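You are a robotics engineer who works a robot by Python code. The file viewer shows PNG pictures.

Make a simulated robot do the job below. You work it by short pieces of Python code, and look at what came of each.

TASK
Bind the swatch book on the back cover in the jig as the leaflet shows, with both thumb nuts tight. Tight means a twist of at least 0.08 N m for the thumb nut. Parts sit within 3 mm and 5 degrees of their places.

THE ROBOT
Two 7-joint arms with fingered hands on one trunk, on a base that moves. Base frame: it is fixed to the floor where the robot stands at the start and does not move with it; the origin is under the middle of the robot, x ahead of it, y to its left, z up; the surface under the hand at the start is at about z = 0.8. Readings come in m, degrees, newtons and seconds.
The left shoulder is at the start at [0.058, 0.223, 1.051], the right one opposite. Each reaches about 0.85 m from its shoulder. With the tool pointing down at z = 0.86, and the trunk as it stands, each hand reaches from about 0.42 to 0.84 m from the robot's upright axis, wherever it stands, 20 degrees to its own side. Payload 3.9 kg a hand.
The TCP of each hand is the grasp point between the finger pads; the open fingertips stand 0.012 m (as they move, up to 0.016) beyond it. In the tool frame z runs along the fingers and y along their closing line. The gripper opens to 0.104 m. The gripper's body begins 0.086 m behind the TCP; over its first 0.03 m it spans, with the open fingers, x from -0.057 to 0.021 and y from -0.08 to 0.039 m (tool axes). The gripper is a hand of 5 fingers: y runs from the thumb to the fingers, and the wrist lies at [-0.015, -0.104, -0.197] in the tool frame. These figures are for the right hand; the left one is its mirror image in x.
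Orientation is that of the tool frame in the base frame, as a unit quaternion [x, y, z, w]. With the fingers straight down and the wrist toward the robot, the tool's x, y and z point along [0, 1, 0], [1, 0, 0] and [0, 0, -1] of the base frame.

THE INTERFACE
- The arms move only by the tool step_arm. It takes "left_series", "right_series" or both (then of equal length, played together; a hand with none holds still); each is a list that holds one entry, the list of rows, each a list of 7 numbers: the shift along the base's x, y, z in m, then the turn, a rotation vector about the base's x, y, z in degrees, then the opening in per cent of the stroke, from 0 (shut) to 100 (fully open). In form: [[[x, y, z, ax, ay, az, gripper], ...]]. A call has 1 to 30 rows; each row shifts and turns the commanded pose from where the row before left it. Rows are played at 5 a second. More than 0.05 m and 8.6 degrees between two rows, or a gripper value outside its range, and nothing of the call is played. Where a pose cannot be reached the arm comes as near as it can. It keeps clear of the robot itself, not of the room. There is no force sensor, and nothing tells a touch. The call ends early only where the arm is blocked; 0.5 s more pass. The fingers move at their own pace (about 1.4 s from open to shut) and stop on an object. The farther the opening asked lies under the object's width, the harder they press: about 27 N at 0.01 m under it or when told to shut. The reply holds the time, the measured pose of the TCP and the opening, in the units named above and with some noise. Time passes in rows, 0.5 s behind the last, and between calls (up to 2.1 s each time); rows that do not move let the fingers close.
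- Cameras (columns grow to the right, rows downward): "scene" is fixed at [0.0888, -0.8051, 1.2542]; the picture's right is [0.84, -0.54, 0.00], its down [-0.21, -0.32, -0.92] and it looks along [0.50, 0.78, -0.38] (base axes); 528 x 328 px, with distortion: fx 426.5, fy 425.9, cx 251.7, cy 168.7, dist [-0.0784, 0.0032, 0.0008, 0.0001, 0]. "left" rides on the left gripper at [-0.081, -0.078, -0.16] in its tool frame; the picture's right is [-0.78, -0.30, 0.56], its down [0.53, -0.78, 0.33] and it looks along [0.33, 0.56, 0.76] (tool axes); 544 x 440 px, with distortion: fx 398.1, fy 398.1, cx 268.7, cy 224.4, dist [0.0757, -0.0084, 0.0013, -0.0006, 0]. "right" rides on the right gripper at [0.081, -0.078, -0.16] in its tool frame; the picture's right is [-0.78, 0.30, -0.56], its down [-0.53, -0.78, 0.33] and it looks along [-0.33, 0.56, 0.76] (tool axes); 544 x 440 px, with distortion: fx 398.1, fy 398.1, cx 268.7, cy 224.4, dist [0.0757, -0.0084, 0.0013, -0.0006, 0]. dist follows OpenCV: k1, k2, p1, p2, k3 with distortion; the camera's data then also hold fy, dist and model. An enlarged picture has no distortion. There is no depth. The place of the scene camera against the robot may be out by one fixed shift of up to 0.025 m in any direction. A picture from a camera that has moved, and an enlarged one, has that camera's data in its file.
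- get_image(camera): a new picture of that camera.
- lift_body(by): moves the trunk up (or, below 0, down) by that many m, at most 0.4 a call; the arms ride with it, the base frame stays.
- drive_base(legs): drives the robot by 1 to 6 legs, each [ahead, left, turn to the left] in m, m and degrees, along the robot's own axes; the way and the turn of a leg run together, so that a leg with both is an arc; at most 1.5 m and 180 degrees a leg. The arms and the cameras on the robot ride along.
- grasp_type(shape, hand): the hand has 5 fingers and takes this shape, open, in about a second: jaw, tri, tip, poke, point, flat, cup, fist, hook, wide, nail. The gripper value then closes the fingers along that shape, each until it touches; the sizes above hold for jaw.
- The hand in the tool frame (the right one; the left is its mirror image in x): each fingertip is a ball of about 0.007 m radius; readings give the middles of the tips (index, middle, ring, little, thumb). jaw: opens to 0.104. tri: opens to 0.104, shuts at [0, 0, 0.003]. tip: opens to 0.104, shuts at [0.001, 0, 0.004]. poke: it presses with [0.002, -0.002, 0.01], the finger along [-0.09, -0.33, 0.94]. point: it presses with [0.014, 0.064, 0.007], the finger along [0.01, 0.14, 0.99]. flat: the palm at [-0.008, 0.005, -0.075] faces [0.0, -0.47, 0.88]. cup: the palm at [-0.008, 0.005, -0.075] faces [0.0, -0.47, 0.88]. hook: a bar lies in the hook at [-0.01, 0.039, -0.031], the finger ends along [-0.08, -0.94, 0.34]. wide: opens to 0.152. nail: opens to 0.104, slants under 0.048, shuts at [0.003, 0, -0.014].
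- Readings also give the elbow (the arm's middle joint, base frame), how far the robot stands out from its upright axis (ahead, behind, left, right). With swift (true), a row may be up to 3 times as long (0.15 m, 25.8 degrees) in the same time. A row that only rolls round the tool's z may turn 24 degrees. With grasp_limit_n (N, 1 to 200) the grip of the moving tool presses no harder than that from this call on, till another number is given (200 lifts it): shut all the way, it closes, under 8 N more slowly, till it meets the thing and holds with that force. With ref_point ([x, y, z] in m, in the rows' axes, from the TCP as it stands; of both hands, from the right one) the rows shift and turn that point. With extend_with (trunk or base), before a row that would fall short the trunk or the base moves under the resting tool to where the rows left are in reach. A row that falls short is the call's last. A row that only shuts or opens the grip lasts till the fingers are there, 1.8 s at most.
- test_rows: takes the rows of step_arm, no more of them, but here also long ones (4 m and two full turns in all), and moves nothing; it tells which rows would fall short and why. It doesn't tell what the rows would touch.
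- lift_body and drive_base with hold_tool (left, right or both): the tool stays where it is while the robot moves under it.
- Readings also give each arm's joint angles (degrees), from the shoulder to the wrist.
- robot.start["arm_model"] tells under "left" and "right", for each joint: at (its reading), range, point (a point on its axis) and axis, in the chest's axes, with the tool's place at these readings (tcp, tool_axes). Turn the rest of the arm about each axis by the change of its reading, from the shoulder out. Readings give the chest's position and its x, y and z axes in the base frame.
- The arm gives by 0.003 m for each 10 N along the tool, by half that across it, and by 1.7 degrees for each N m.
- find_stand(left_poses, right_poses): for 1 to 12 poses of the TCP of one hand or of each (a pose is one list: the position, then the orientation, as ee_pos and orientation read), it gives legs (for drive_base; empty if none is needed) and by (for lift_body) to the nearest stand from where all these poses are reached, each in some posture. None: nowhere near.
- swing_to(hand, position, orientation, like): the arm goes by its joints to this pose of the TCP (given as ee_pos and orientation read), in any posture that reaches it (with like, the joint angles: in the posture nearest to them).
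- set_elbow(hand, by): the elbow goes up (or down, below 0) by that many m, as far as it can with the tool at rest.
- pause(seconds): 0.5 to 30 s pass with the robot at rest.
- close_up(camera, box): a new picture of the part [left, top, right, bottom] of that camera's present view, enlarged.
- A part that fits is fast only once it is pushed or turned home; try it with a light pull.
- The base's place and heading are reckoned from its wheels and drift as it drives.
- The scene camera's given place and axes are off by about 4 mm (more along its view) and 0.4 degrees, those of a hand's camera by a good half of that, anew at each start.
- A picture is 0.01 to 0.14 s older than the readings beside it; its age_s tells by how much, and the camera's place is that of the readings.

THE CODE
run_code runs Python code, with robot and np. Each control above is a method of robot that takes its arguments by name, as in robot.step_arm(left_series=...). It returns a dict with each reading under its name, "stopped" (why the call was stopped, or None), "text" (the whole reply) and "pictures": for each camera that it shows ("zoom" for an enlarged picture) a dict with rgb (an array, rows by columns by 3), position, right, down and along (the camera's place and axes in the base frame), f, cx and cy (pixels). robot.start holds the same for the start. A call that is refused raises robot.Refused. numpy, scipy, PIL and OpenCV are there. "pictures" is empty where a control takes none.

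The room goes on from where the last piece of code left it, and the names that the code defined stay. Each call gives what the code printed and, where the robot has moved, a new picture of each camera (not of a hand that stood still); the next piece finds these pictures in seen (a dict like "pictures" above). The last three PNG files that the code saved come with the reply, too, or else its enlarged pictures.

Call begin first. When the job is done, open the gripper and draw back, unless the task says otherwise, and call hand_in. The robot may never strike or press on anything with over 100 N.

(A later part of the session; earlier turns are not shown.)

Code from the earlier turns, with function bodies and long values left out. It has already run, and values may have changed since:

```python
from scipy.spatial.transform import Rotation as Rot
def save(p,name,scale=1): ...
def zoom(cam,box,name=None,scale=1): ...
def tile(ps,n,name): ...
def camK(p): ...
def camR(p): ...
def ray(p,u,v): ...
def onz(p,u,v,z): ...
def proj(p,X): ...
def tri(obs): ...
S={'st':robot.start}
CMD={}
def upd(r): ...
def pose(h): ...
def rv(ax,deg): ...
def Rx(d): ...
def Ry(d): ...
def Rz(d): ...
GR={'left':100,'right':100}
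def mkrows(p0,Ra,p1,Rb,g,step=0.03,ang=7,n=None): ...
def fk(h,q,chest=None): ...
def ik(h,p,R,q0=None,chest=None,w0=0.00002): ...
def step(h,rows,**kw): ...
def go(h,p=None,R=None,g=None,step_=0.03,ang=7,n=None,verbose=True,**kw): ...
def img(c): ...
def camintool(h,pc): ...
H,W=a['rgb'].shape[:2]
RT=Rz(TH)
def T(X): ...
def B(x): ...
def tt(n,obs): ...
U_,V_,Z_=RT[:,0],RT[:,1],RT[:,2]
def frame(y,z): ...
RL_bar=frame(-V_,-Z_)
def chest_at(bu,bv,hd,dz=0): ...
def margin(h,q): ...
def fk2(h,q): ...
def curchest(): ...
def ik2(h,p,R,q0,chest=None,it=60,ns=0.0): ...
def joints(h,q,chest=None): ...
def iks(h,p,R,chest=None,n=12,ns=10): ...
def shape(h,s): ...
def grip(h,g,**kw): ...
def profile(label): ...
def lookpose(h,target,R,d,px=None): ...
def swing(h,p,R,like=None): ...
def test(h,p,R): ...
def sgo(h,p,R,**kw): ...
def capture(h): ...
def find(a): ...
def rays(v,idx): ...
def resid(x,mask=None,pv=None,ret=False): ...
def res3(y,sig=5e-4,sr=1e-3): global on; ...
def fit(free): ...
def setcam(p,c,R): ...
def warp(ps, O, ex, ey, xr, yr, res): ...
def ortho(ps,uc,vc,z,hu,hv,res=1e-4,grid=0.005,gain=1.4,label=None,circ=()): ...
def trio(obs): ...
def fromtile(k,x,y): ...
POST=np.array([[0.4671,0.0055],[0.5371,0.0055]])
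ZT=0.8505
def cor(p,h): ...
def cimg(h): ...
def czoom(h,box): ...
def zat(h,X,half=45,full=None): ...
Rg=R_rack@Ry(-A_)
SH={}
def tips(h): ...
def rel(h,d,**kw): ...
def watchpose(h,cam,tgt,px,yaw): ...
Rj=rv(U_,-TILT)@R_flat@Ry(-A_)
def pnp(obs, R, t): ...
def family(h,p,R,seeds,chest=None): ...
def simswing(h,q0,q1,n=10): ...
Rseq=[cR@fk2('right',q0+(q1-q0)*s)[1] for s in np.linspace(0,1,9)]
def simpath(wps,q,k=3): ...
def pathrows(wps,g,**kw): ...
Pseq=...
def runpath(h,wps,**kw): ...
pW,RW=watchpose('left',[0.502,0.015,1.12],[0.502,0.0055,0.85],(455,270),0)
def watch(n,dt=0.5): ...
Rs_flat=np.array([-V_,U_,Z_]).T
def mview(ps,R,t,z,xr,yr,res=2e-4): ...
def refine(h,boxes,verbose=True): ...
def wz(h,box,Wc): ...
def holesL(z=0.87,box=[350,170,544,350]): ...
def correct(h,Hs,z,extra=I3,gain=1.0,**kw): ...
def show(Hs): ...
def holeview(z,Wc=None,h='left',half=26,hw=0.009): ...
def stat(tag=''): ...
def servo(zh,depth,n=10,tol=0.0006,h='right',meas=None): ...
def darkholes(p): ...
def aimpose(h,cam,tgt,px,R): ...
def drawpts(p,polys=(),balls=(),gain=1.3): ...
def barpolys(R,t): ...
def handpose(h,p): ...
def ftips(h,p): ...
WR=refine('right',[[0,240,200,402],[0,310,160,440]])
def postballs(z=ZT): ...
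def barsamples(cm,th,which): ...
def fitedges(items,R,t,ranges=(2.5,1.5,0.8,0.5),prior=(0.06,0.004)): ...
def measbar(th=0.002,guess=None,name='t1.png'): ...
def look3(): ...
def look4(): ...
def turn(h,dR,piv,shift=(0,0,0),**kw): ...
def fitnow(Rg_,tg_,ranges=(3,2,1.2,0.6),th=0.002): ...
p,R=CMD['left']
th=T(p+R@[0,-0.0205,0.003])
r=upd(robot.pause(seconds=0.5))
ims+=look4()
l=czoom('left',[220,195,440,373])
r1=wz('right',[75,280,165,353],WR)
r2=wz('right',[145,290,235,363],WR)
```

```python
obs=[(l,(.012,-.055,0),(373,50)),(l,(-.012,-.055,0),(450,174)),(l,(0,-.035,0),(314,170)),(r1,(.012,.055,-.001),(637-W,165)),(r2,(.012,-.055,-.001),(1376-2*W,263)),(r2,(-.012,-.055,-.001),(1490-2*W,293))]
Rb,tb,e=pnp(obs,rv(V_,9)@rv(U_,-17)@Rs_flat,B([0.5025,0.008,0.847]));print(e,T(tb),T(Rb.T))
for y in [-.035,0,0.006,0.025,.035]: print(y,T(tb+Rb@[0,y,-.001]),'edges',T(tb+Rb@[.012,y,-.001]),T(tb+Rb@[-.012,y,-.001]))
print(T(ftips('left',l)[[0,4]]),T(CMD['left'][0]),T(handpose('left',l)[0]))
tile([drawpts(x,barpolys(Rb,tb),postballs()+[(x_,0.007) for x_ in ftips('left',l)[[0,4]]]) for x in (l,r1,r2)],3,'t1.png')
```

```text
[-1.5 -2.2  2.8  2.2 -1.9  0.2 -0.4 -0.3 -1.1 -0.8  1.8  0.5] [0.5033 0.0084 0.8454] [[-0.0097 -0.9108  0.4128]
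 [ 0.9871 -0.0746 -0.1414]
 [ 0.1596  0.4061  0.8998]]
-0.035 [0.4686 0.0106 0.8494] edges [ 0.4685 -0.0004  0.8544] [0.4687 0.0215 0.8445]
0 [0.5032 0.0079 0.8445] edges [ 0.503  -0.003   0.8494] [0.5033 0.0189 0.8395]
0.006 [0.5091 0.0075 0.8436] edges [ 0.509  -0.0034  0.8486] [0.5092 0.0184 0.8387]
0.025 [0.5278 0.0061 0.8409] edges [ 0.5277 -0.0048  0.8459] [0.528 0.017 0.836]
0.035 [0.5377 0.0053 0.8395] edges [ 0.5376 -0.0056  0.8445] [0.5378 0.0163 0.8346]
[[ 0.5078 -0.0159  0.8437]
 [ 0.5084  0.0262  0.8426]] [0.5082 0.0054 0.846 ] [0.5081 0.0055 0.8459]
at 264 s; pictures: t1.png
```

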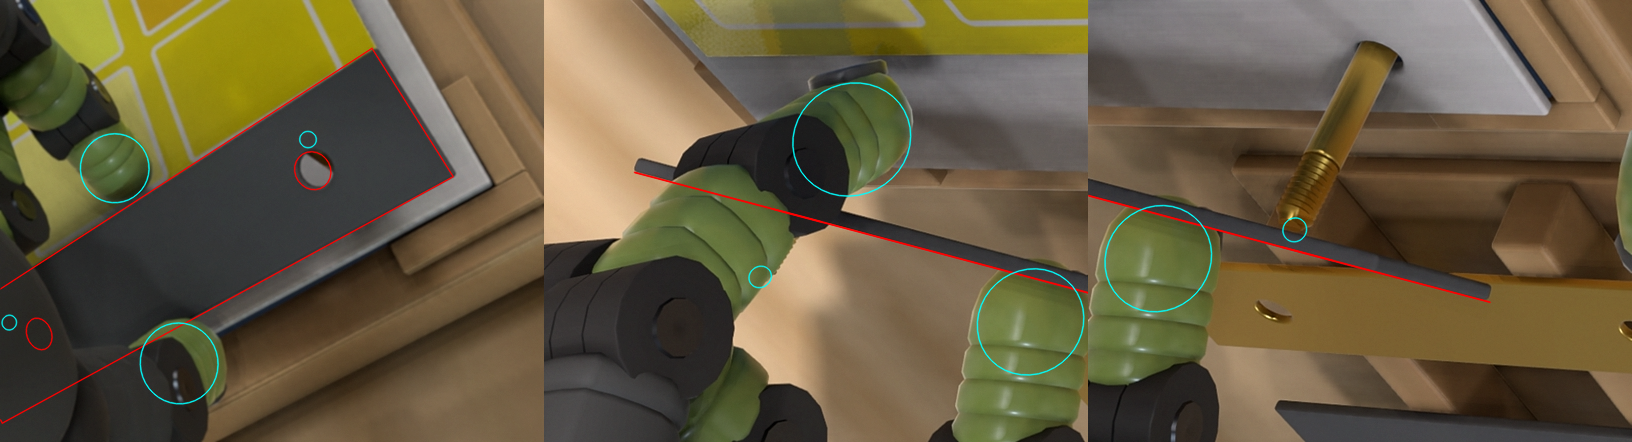

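```python
def pinchpose(Rb,tb,y,above=0.0015,nopitch=True):
    ty=Rb[:,0].copy();tz=-Rb[:,2].copy()
    if nopitch:
        tz=-Z_-ty*(ty@-Z_);tz/=np.linalg.norm(tz)
    return tb+Rb@[0,y,-.001]-tz*(above+0.0038),frame(ty,tz)
p,R=CMD['left'];go('left',p+B([0,0.002,0.001]),R,g=31,n=2,verbose=False)
p1,R1=pinchpose(Rb,tb,0.005);go('left',p1,R1,ang=3,verbose=False)
p1,R1=pinchpose(Rb,tb,-0.018);go('left',p1,R1,step_=0.005)
r=upd(robot.pause(seconds=0.5))
def look5(Rb=None,tb=None,name='t1.png'):
    l=czoom('left',[200,190,400,352]);rr=wz('right',[70,270,250,416],WR);ft=ftips('left',l)[[0,4]]
    pl=[] if Rb is None else barpolys(Rb,tb)
    out=[zoom('scene',[200,178,288,233]),drawpts(rr,pl,postballs()+[(x,0.007) for x in ft]),drawpts(l,pl,postballs()+[(x,0.007) for x in ft])]
    if name: tile(out,3,name)
    print('open',S['st']['left_opening'],'tips',T(ft).round(4).tolist());return out
look5(Rb,tb);
```

```text
left at [ 0.4707 -0.1129  0.8518] err [-0.0011  0.0016 -0.    ] [0.2 0.1 0.1] open 0.0326 q [63.0, 27.5, -44.9, 61.2, 109.2, -77.6, -73.4]
open 0.0326 tips [[0.4849, -0.0102, 0.8577], [0.4857, 0.0331, 0.8394]]
at 269 s; pictures: scene, left, t1.png
```

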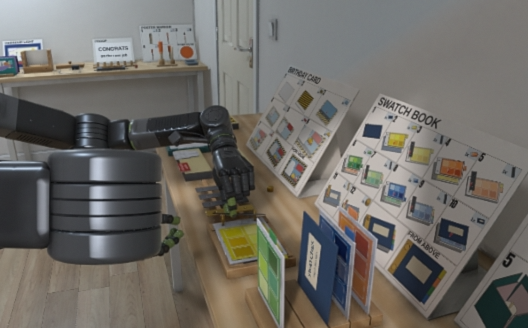

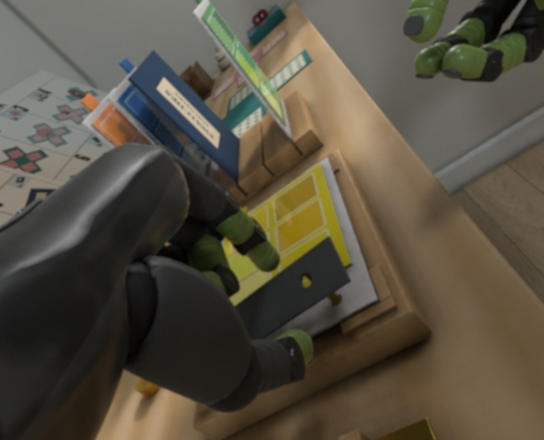

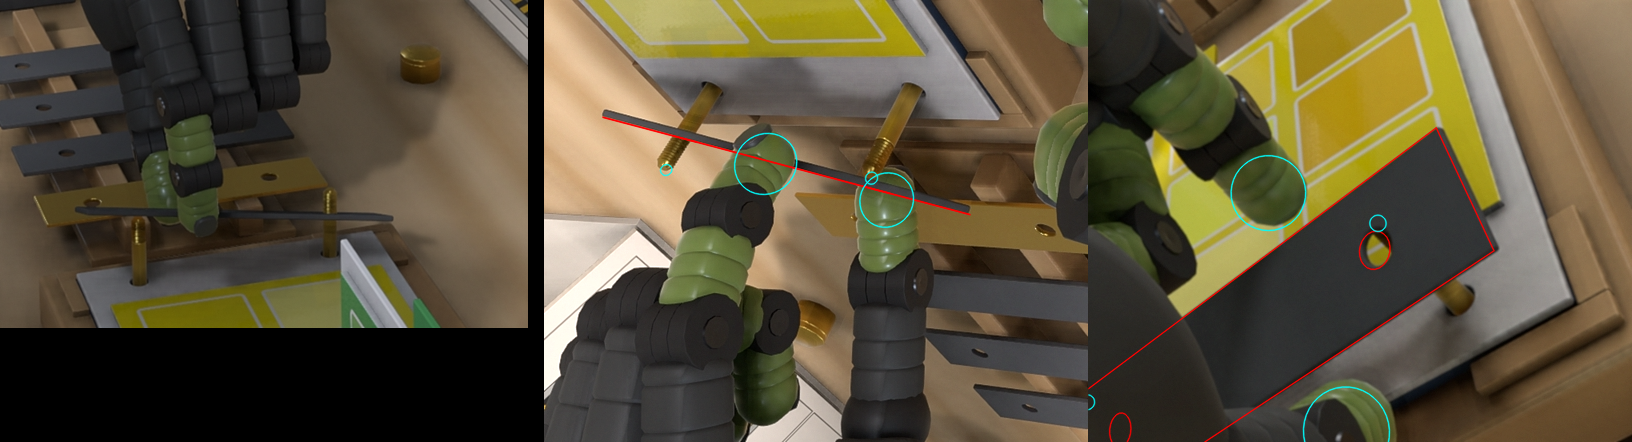

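```python
p,R=CMD['left'];go('left',p+R@[0,0,0.001],R,verbose=False)
grip('left',18,grasp_limit_n=6);upd(robot.pause(seconds=1.0))
ims=look5(Rb,tb,None)
ax=Rb[:,1];piv=T(tb+Rb@[0,0.035,-.001])
turn('left',rv(ax,12),piv,[0,0,0.0008],ang=1.5,verbose=False);upd(robot.pause(seconds=0.5))
ims+=look5(None,None,None)
tile(ims,3,'t1.png')
```

```text
open 0.0221 tips [[0.4847, -0.0057, 0.8537], [0.4848, 0.0273, 0.8411]]
open 0.0225 tips [[0.4844, -0.0072, 0.8508], [0.4862, 0.0269, 0.8464]]
at 274 s; pictures: scene, left, t1.png
```

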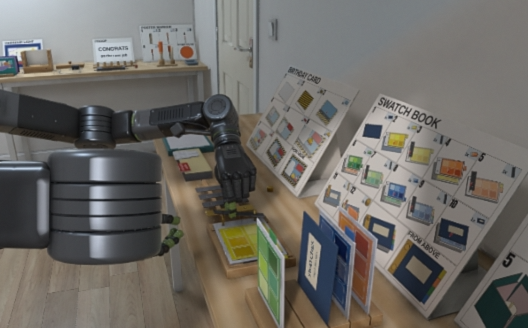

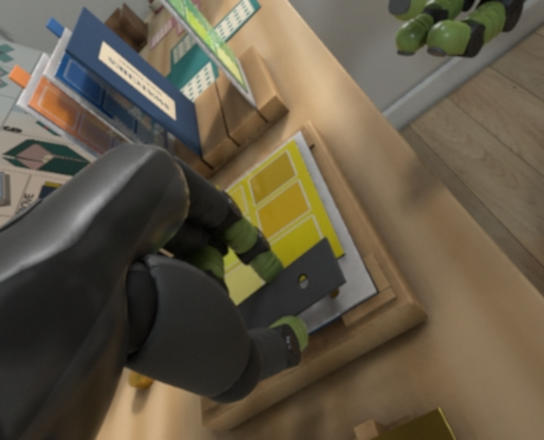

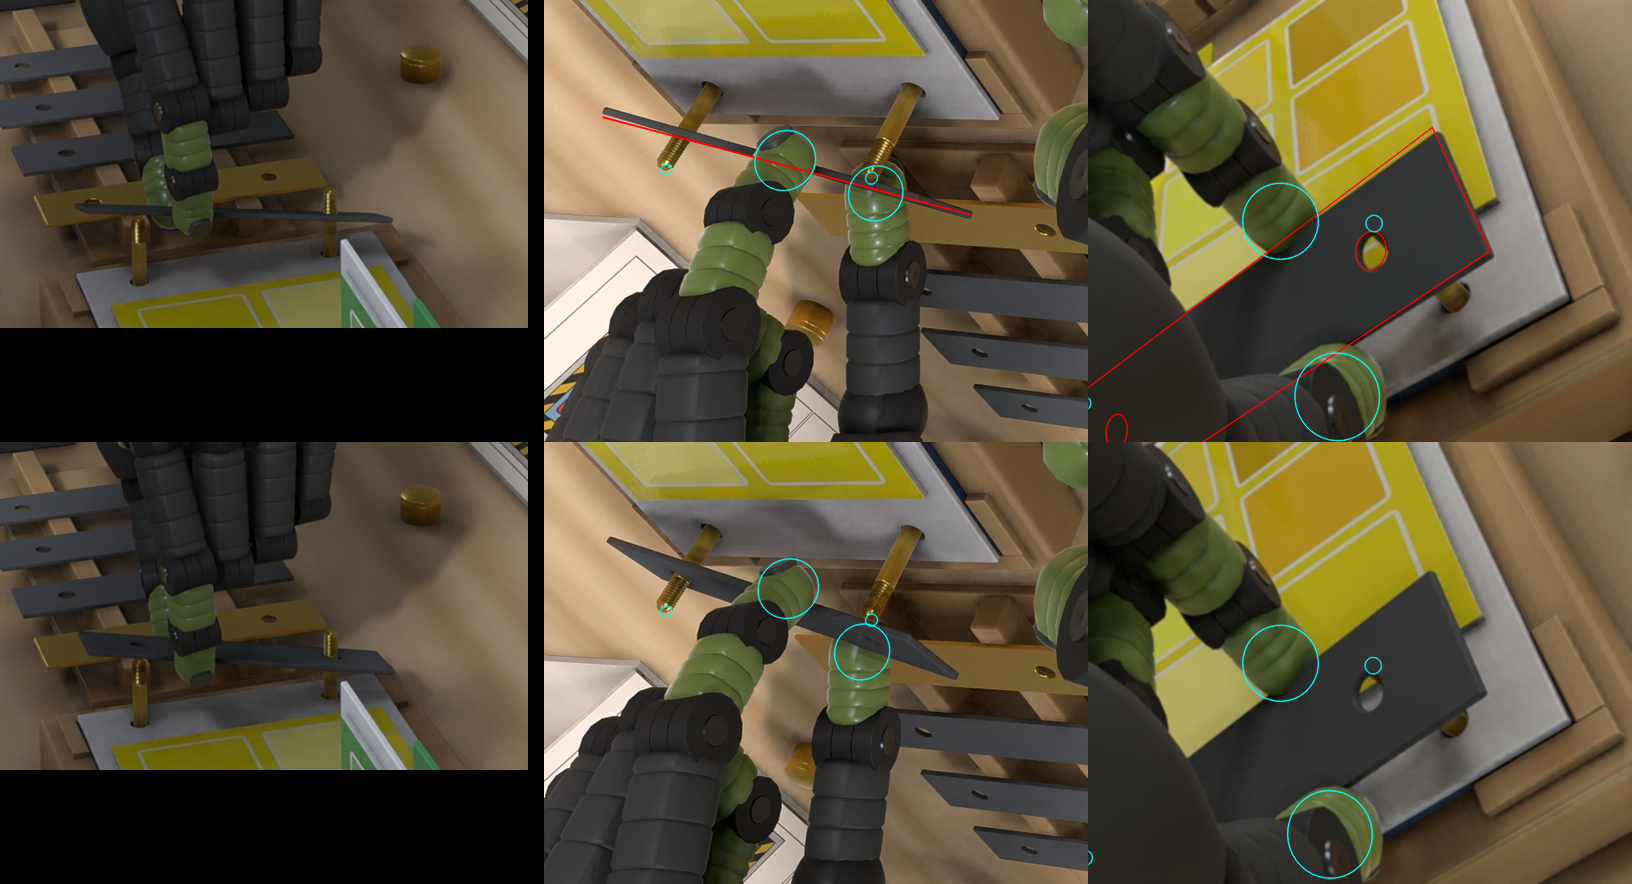

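```python
def fitnow(Rg_,tg_,ranges=(3,2,1.2,0.6),th=0.002,name='t1.png',WR_=None,WL_=None):
    l=czoom('left',[200,190,400,352]);rr=wz('right',[70,270,250,416],WR)
    WR_=WR_ or [('L',1,-.054,-0.025),('L',1,0.012,0.054),('L',-1,-.053,-.036),('L',-1,0.02,0.03),('L',-1,0.04,0.054),('E',-1,-.011,.011),('E',1,-.011,.011)]
    WL_=WL_ or [('L',1,-.053,-.03),('L',-1,-.053,-.03),('E',-1,-.011,.011),('H',-1)]
    R,t,e=fitedges([(l,lambda c:barsamples(c,th,WL_)),(rr,lambda c:barsamples(c,th,WR_))],Rg_,tg_,ranges=ranges,prior=(0.15,0.005))
    Hs=np.array([T(t+R@[0,y,-th/2]) for y in(-.035,.035)]);ft=ftips('left',l)[[0,4]]
    ims=[zoom('scene',[200,178,288,233]),drawpts(rr,barpolys(R,t),postballs()),drawpts(l,barpolys(R,t),postballs())]
    if name: tile(ims,3,name)
    Rt=T(R.T);print('fit',e,'roll',round(-np.degrees(np.arcsin(Rt[0,2])),1),'pitch',round(-np.degrees(np.arcsin(Rt[1,2])),1),'tips in bar',((ft-t)@R*1e3).round(1).tolist());show(Hs)
    return R,t,Hs,ims
def barpose(near,far,roll):
    a=B(near);b=B(far);y=(b-a)/np.linalg.norm(b-a);x=np.cross(y,Z_);x/=np.linalg.norm(x);R=rv(y,roll)@np.array([x,y,np.cross(x,y)]).T
    return R,(a+b)/2+R@[0,0,0.001]
Rb,tb,Hs,_=fitnow(*barpose([0.469,0.0105,0.8535],[0.5372,0.0055,0.8375],-12))
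```

```text
fit (125, 0.08) roll -10.9 pitch 10.4 tips in bar [[16.8, -17.8, -2.3], [-17.6, -18.6, -0.2]]
err mm [[1.77, 5.65], [0.3, -1.08]] z [0.852  0.8393]
at 274 s; pictures: t1.png
```

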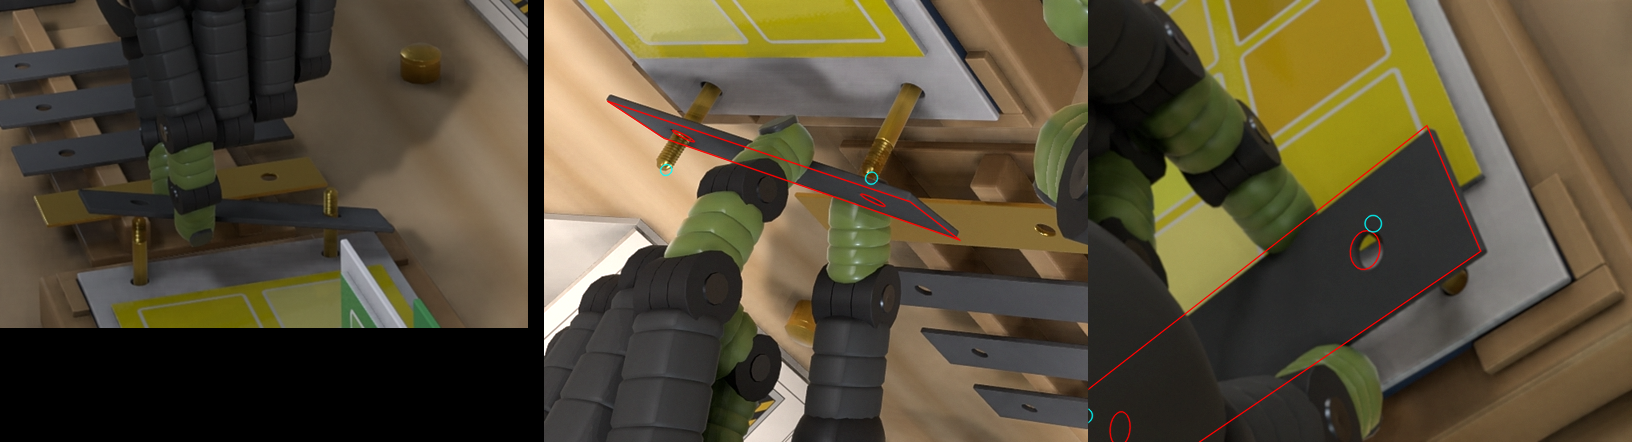

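```python
def movebar(Rb,tb,Rn,tn,h='left',**kw):
    p,R=CMD[h];dR=Rn@Rb.T;return go(h,tn+dR@(p-tb),dR@R,verbose=False,**kw)
def bartarget(zn,zf,du=0.0):
    d=np.sqrt(0.07**2-(zn-zf)**2)
    return barpose([POST[1,0]+du-d,0.0055,zn],[POST[1,0]+du,0.0055,zf],0)
Rn,tn=bartarget(0.853,0.8403)
movebar(Rb,tb,Rn,tn,ang=1.5);upd(robot.pause(seconds=0.5))
Rb,tb,Hs,i1=fitnow(Rn,tn)
Rn,tn=bartarget(0.8525,0.845)
movebar(Rb,tb,Rn,tn,ang=0.8);upd(robot.pause(seconds=0.5))
Rb,tb,Hs,i2=fitnow(Rn,tn)
tile(i1+i2,3,'t1.png')
```

```text
fit (119, 0.074) roll -0.3 pitch 10.5 tips in bar [[16.3, -17.9, -1.9], [-18.0, -19.2, 0.3]]
err mm [[1.23, 0.2], [0.06, -0.63]] z [0.8531 0.8404]
fit (113, 0.06) roll -1.2 pitch 5.9 tips in bar [[16.6, -17.6, -1.7], [-18.1, -19.9, 0.6]]
err mm [[0.74, 1.11], [0.37, 0.24]] z [0.8517 0.8446]
at 279 s; pictures: scene, left, t1.png
```

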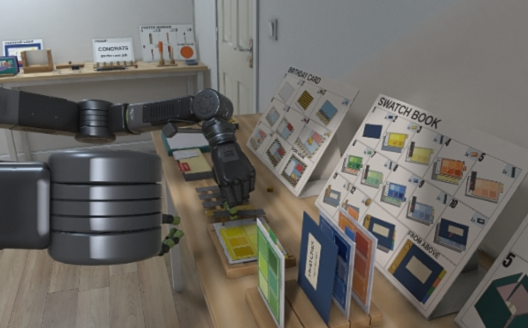

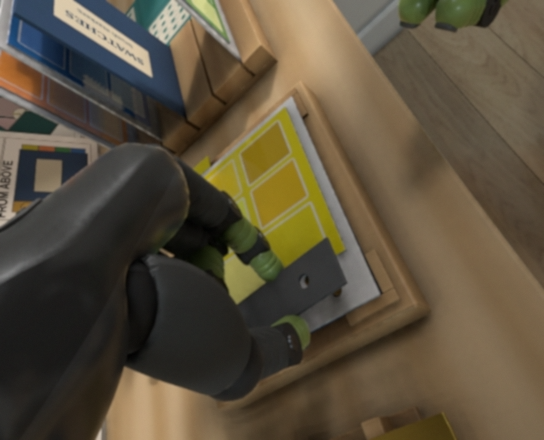

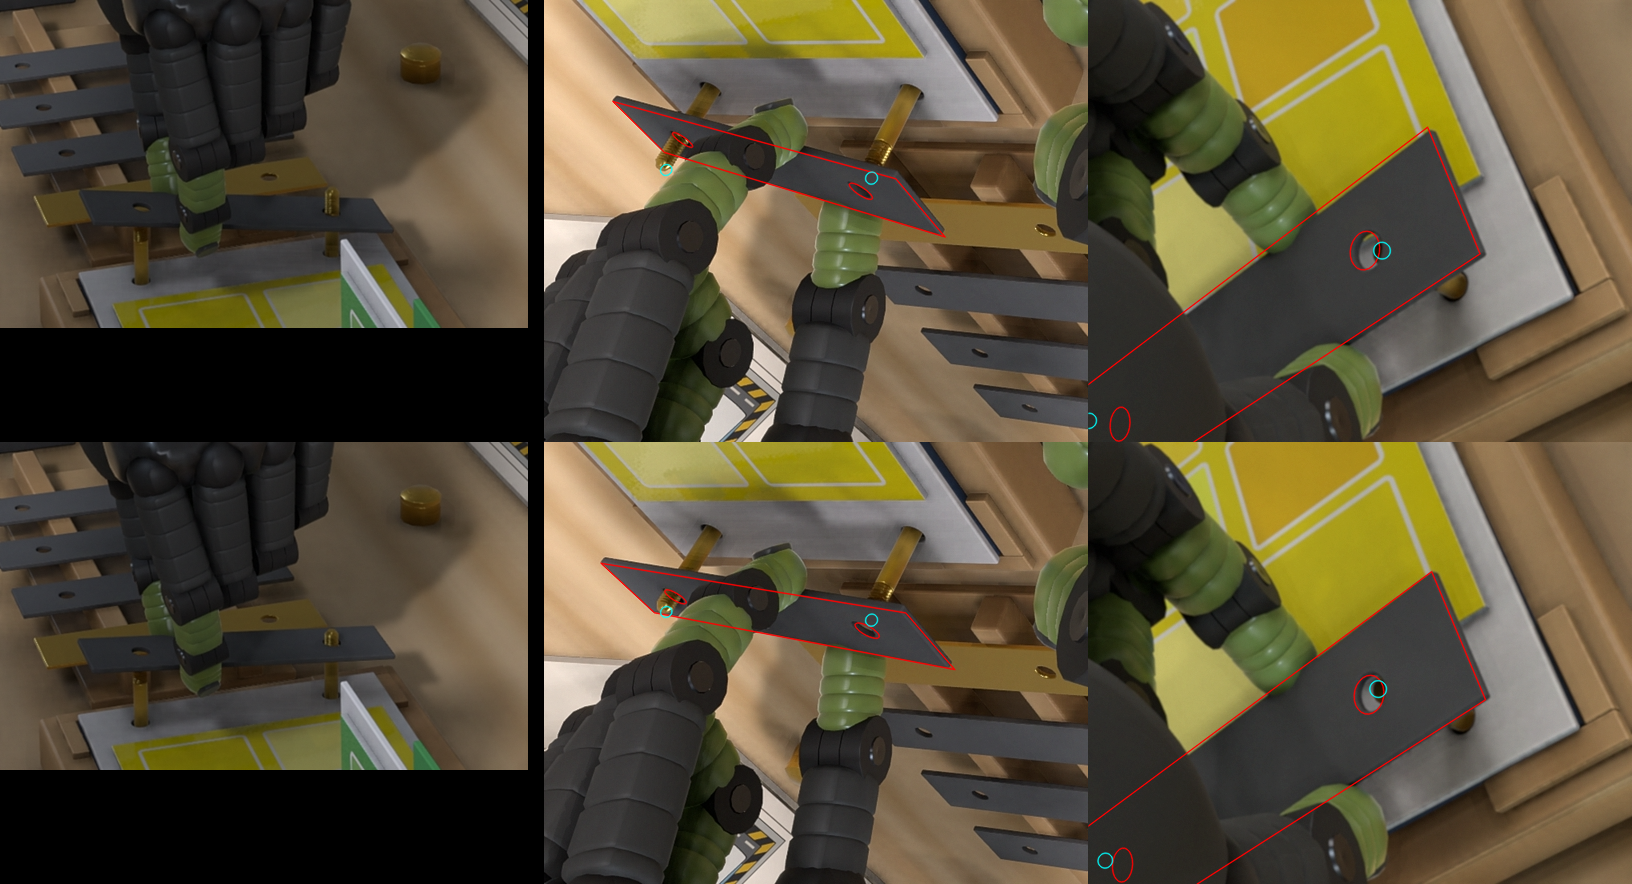

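```python
Rn,tn=bartarget(0.8522,0.8472,0.0001)
movebar(Rb,tb,Rn,tn,ang=0.8);upd(robot.pause(seconds=0.5))
Rb,tb,Hs,i1=fitnow(Rn,tn)
def hz(Rb,tb):
    a=zat('left',B([*POST[0],ZT]));b=wz('right',[140,290,230,363],WR);c=wz('right',[80,290,170,363],WR)
    a_=np.linspace(0,6.283,24);bot=[np.c_[.00325*np.cos(a_),y+.00325*np.sin(a_),0*a_-0.002]@Rb.T+tb for y in(-.035,.035)]
    return [drawpts(x,[],postballs(),gain=1.7) for x in (c,b,a)]
tile(i1+hz(Rb,tb),3,'t1.png')
```

```text
fit (110, 0.092) roll -0.7 pitch 5.5 tips in bar [[15.5, -17.5, -2.4], [-19.0, -20.5, 0.3]]
err mm [[0.16, -1.44], [-0.18, -2.47]] z [0.8532 0.8464]
at 280 s; pictures: scene, t1.png
```

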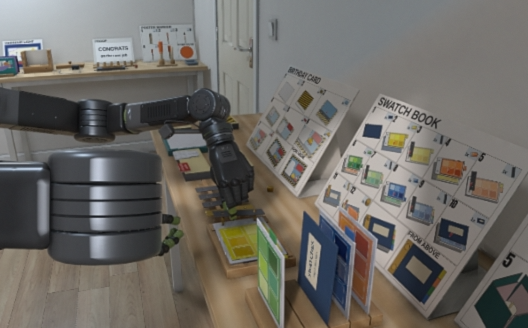

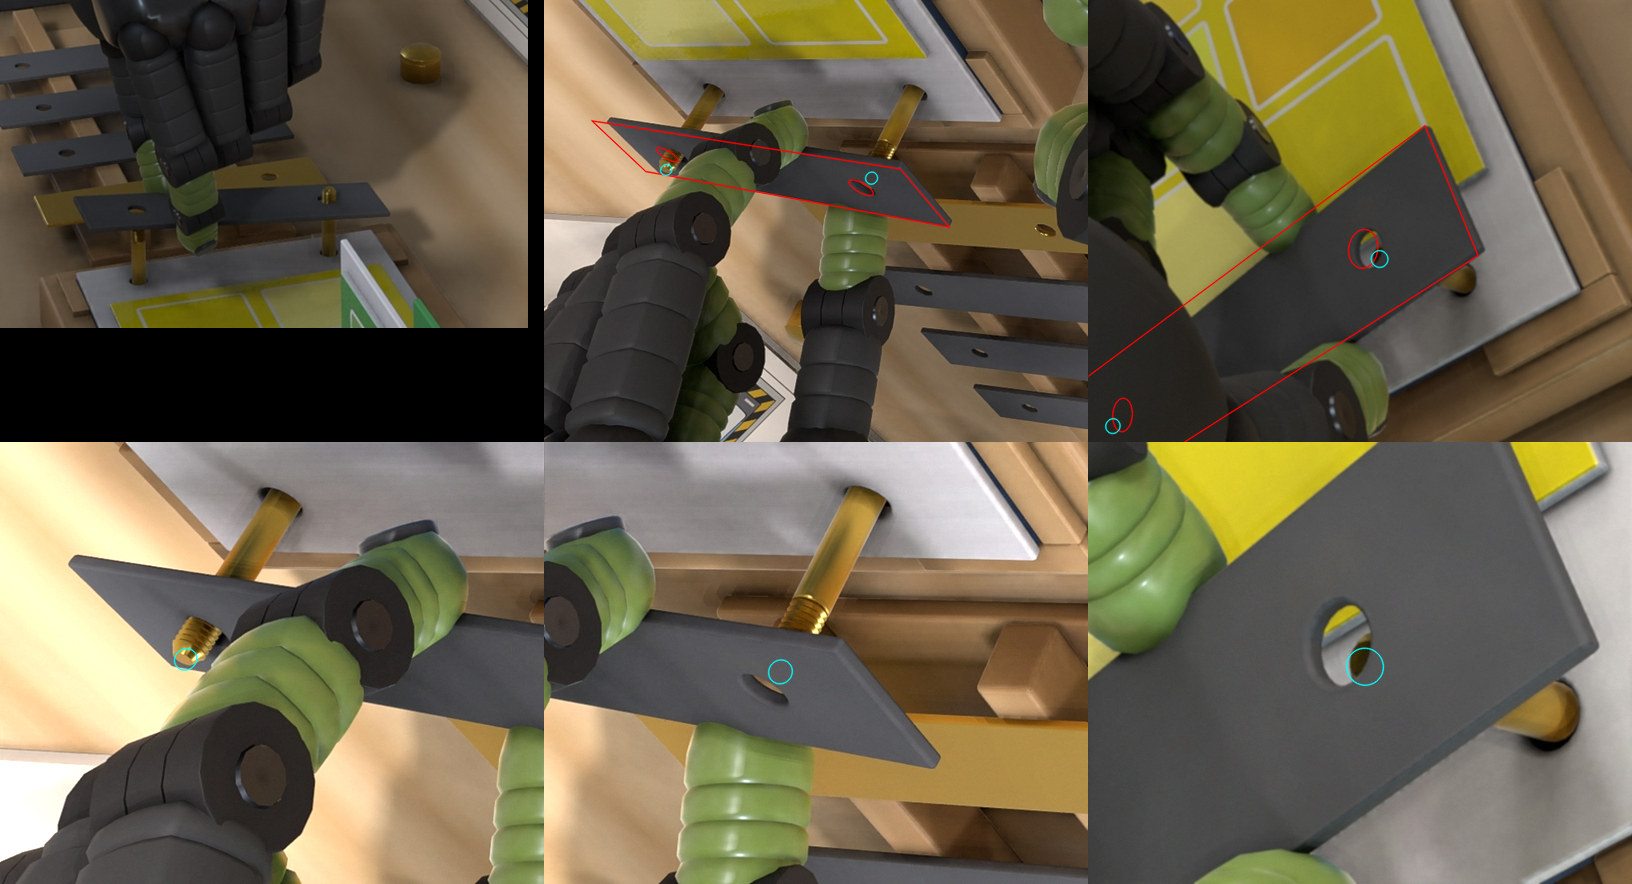

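```python
rel('left',[0.0002,0.0008,0],verbose=False);upd(robot.pause(seconds=0.5))
i1=hz(Rb,tb)
rel('left',[0,0,-0.0025],step_=0.0008,verbose=False);upd(robot.pause(seconds=0.5))
i2=hz(Rb,tb)
tile(i1+i2,3,'t1.png')
```

```text
at 283 s; pictures: scene, t1.png
```

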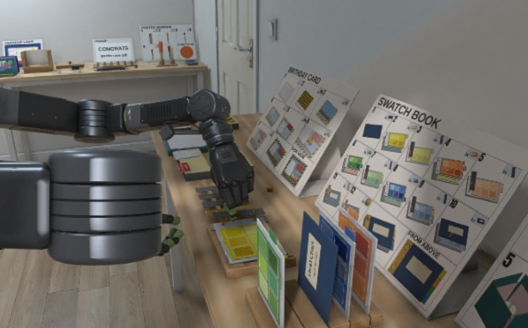

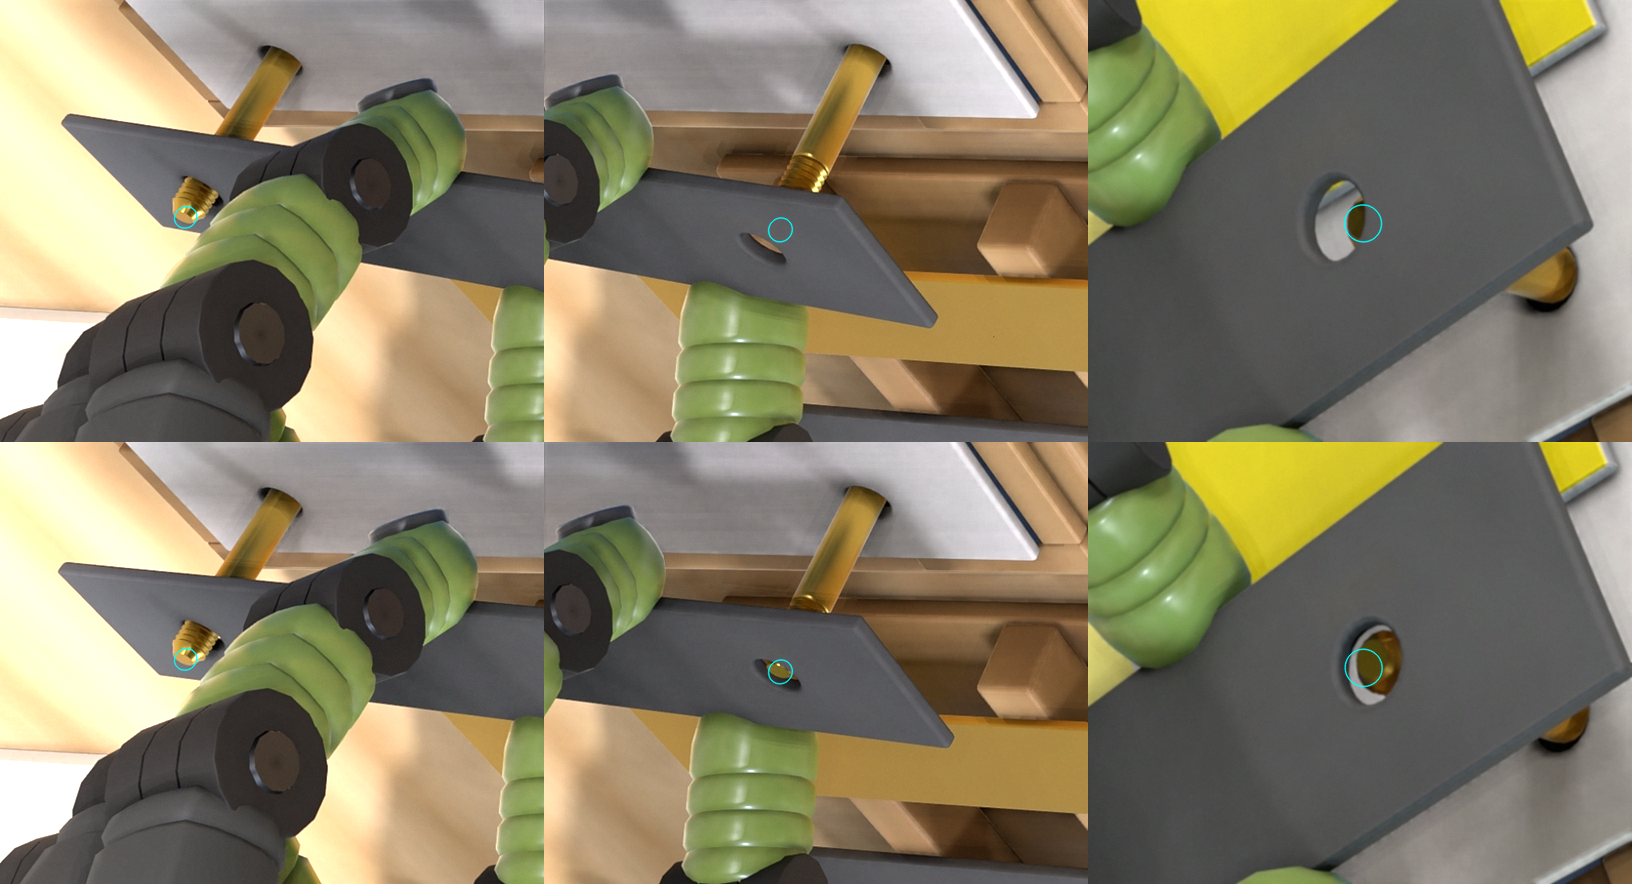

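```python
ims=[]
for d in [0.0015,0.002]:
    rel('left',[0,0,-d],step_=0.0008,verbose=False);upd(robot.pause(seconds=0.5));ims+=hz(Rb,tb)
tile(ims,3,'t1.png')
```

```text
at 285 s; pictures: scene, left, t1.png
```

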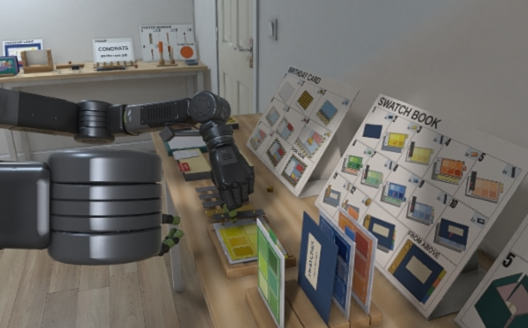

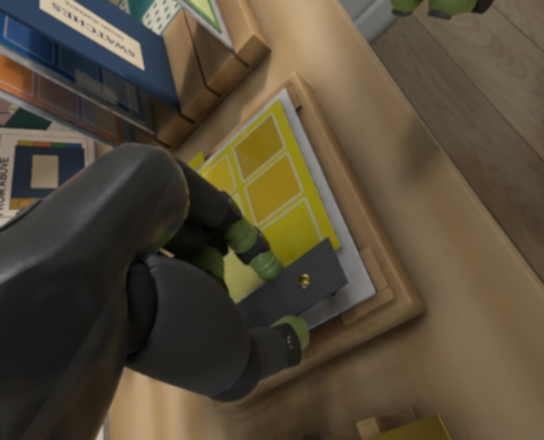

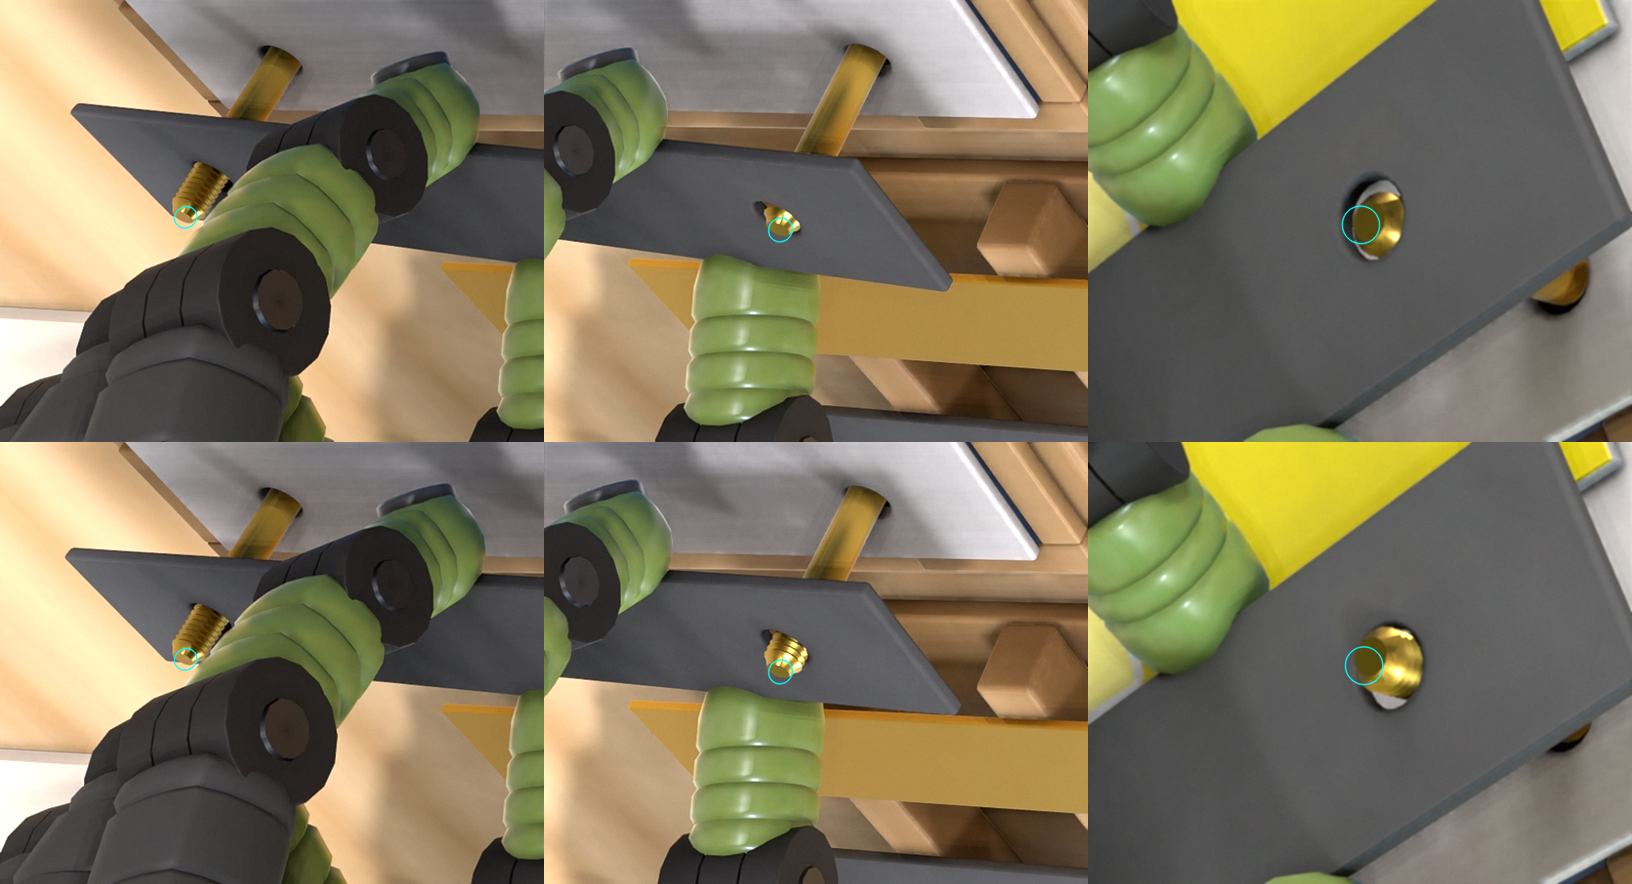

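```python
rel('left',[0,0,-0.008],step_=0.0015,verbose=False);upd(robot.pause(seconds=0.5));print(tips('left')[[0,4]])
ims=hz(Rb,tb)
grip('left',32);upd(robot.pause(seconds=0.5))
rel('left',[0,0,0.04],step_=0.008);ims+=hz(Rb,tb)
tile(ims,3,'t1.png')
```

```text
[[ 0.4843 -0.0107  0.8373]
 [ 0.4816  0.0237  0.8394]]
left at [ 0.4669 -0.1195  0.8812] err [-0.0016  0.0005  0.0005] [ 0.1  0.1 -0.1] open 0.0338 q [73.4, 29.2, -57.0, 77.2, 89.1, -76.1, -50.8]
at 291 s; pictures: scene, left, t1.png
```

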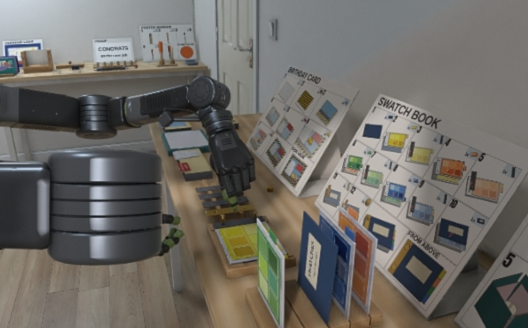

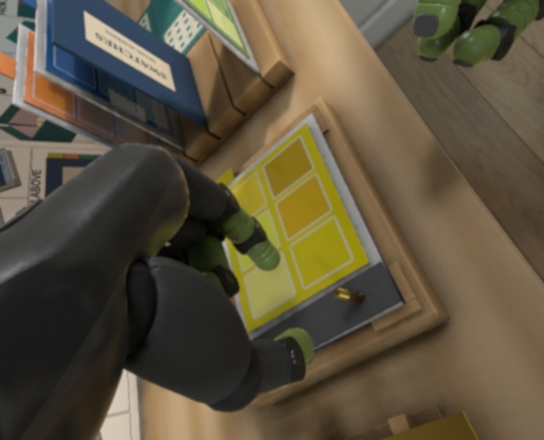

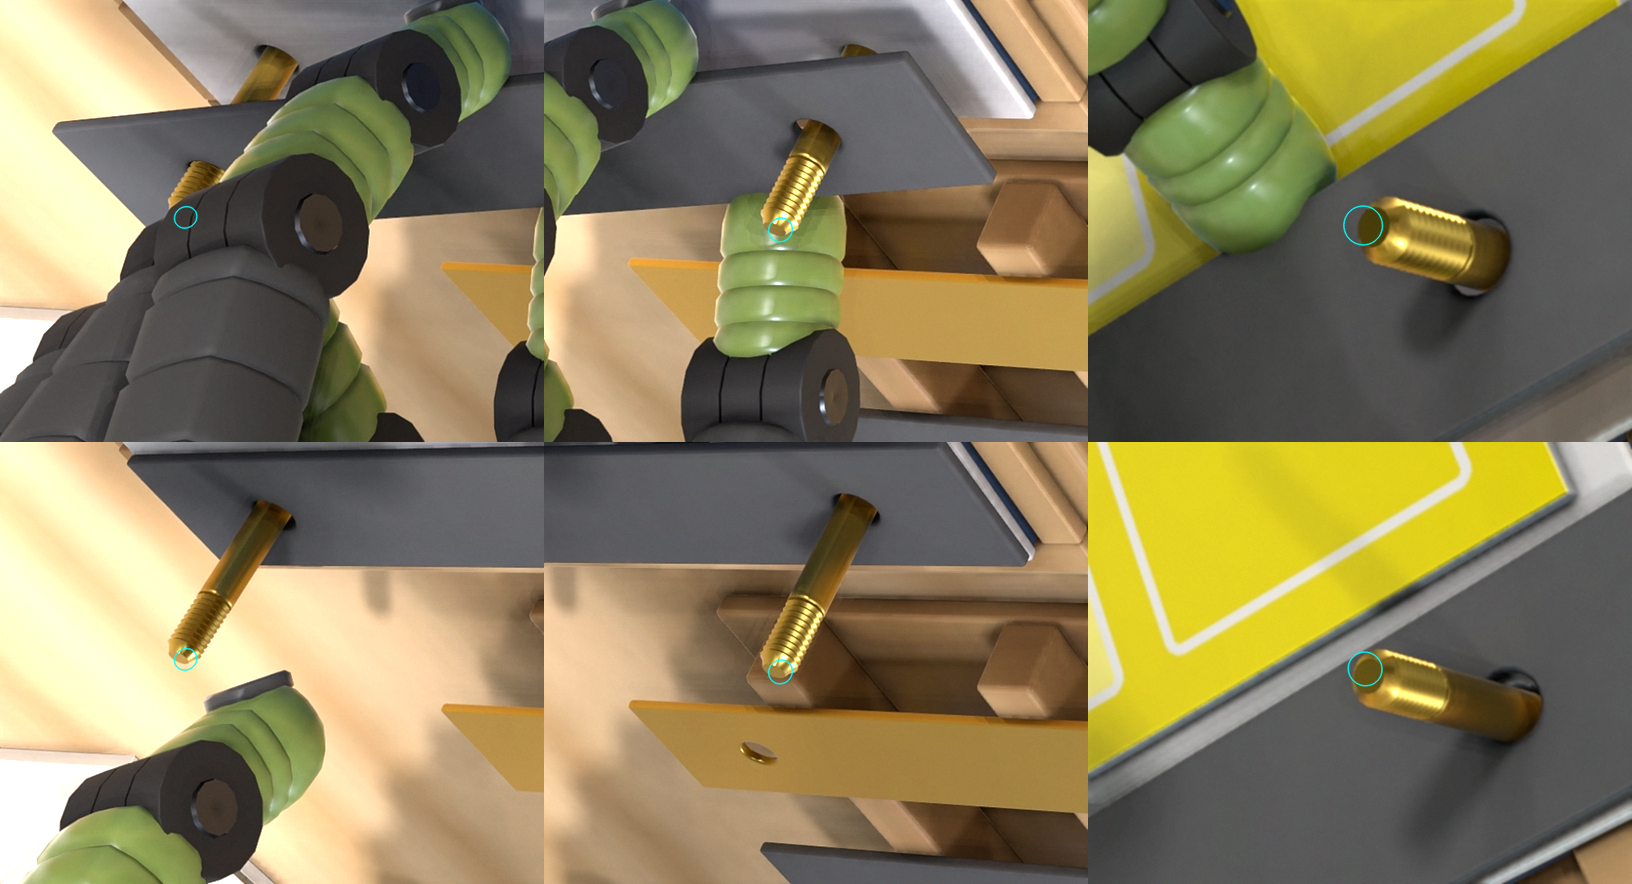

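```python
def park_left():
    p,R=CMD['left'];go('left',p+[0,0,0.06],R,verbose=False);sgo('left',pW+B([0,0.10,0.06]),RW)
park_left()
def to_rack(name):
    Y=SH[name]
    p,R=CMD['right']
    w=[(p,R),(p+[0,0,0.07],R),(B([0.44,-0.111,1.02]),Rj)]+list(zip(Pseq,Rseq))[-2:0:-1]+[(B([0.50,-0.34,1.11]),Rg),(B([Y[0]-0.003,-0.375,1.06]),Rg),(B([Y[0]-0.003,-0.36,Y[2]-0.019+0.008]),Rg)]
    GR['right']=11
    return runpath('right',w,step=0.03,ang=8)
to_rack('orange')
def checkrack(name):
    Y=SH[name];p=czoom('right',[130,170,380,373]);ft=ftips('right',p)[[0,1,4]]
    pl=[B3([[Y[0],Y[1],Y[2]],[Y[0],Y[1]+0.11,Y[2]],[Y[0],Y[1]+0.11,Y[2]-0.14],[Y[0],Y[1],Y[2]-0.14]])]
    print('hand',T(handpose('right',p)[0]),'cmd',T(CMD['right'][0]),'tips',T(ft).round(4).tolist())
    return drawpts(p,pl,[(x,0.007) for x in ft])
def B3(X): return np.array(X,float)@RT.T
tile([checkrack('orange'),zoom('scene',[290,195,420,300])],2,'t1.png')
```

```text
left at [0.5585 0.0425 0.9981] err [-0.0005  0.0011 -0.0012] [-0.1  0.4  0.2] open 0.0338 q [93.2, 37.1, -62.7, 65.5, 71.6, -93.4, 25.0]
[ 0.6075 -0.3574  0.9449] [0.002  0.0021 0.0001] [70.1, 33.5, -44.0, 30.1, 136.2, -63.5, -6.6]
hand [ 0.6068 -0.3588  0.9445] cmd [ 0.6061 -0.36    0.9448] tips [[0.6202, -0.3529, 0.953], [0.6195, -0.3566, 0.9357], [0.593, -0.3554, 0.9442]]
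at 306 s; pictures: scene, right, left, t1.png
```

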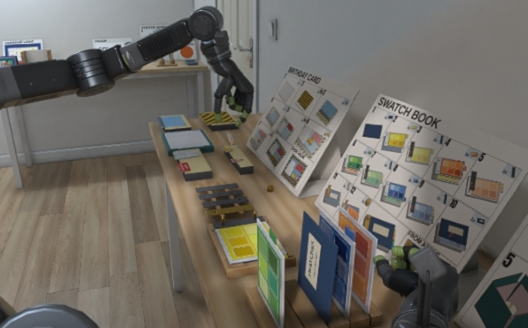

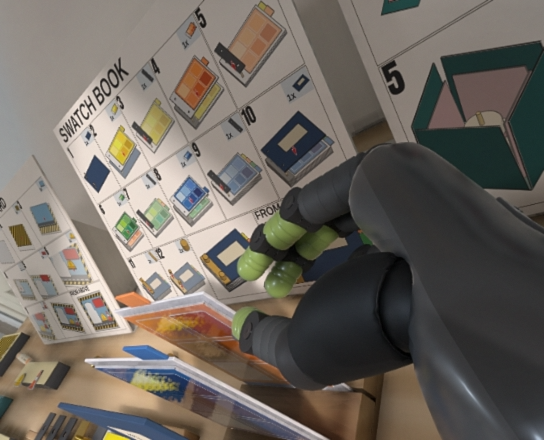

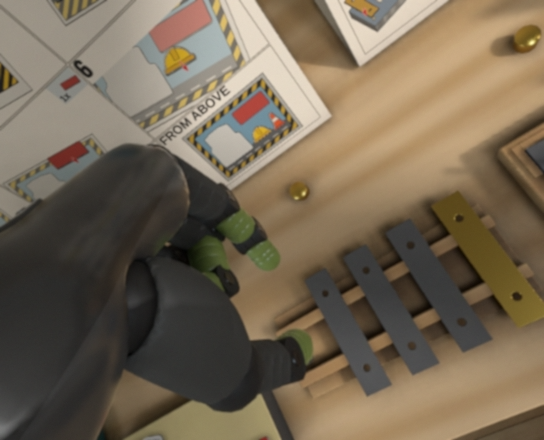

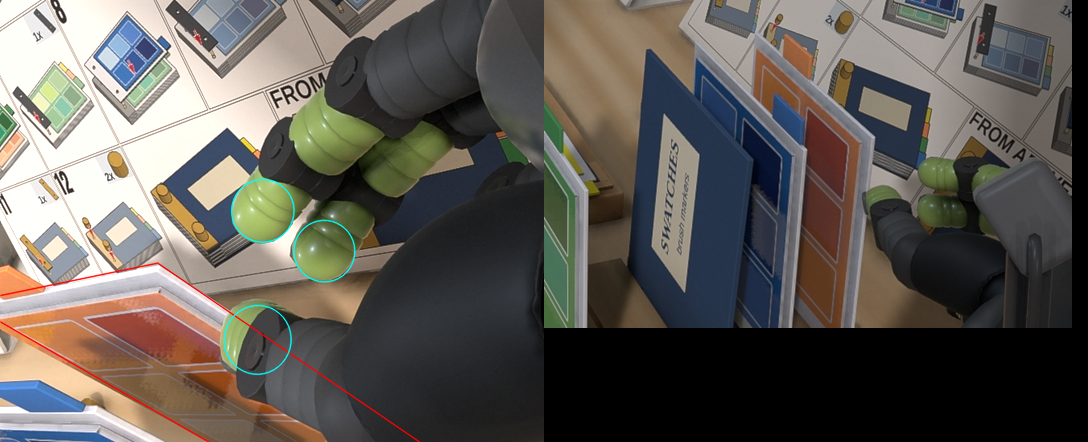

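```python
def take_sheet(name,du=-0.002,F=10):
    Y=SH[name]
    go('right',B([Y[0]+du-0.0005,Y[1]+0.009,Y[2]-0.019]),Rg,step_=0.007)
    i1=checkrack(name)
    r=grip('right',0,grasp_limit_n=F);r=upd(robot.pause(seconds=0.8));print(r['right_opening'],r['right_fingertips'])
    i2=checkrack(name)
    rel('right',[0,0,0.03],step_=0.005,verbose=False)
    tile([i1,i2,cimg('right'),zoom('scene',[240,160,420,328])],2,'t1.png')
take_sheet('orange')
```

```text
right at [ 0.5057 -0.4602  0.9363] err [ 0.0009 -0.0003 -0.0005] [0.  0.1 0. ] open 0.0107 q [66.3, 33.6, -45.9, 40.1, 136.6, -55.0, -3.7]
hand [ 0.6074 -0.3134  0.9364] cmd [ 0.6066 -0.3136  0.9368] tips [[0.6208, -0.3075, 0.9448], [0.62, -0.3113, 0.9275], [0.5935, -0.3101, 0.9361]]
0.0001 [[0.0073, 0.006, 0.0034], [-0.0075, 0.0063, 0.0039], [-0.0252, -0.0058, -0.0641], [-0.0366, -0.0058, -0.0687], [0.0001, -0.0079, 0.0033]]
hand [ 0.6068 -0.3133  0.9364] cmd [ 0.6066 -0.3136  0.9368] tips [[0.6128, -0.3087, 0.9429], [0.6131, -0.3108, 0.9283], [0.5989, -0.3101, 0.9359]]
at 312 s; pictures: scene, right, t1.png
```

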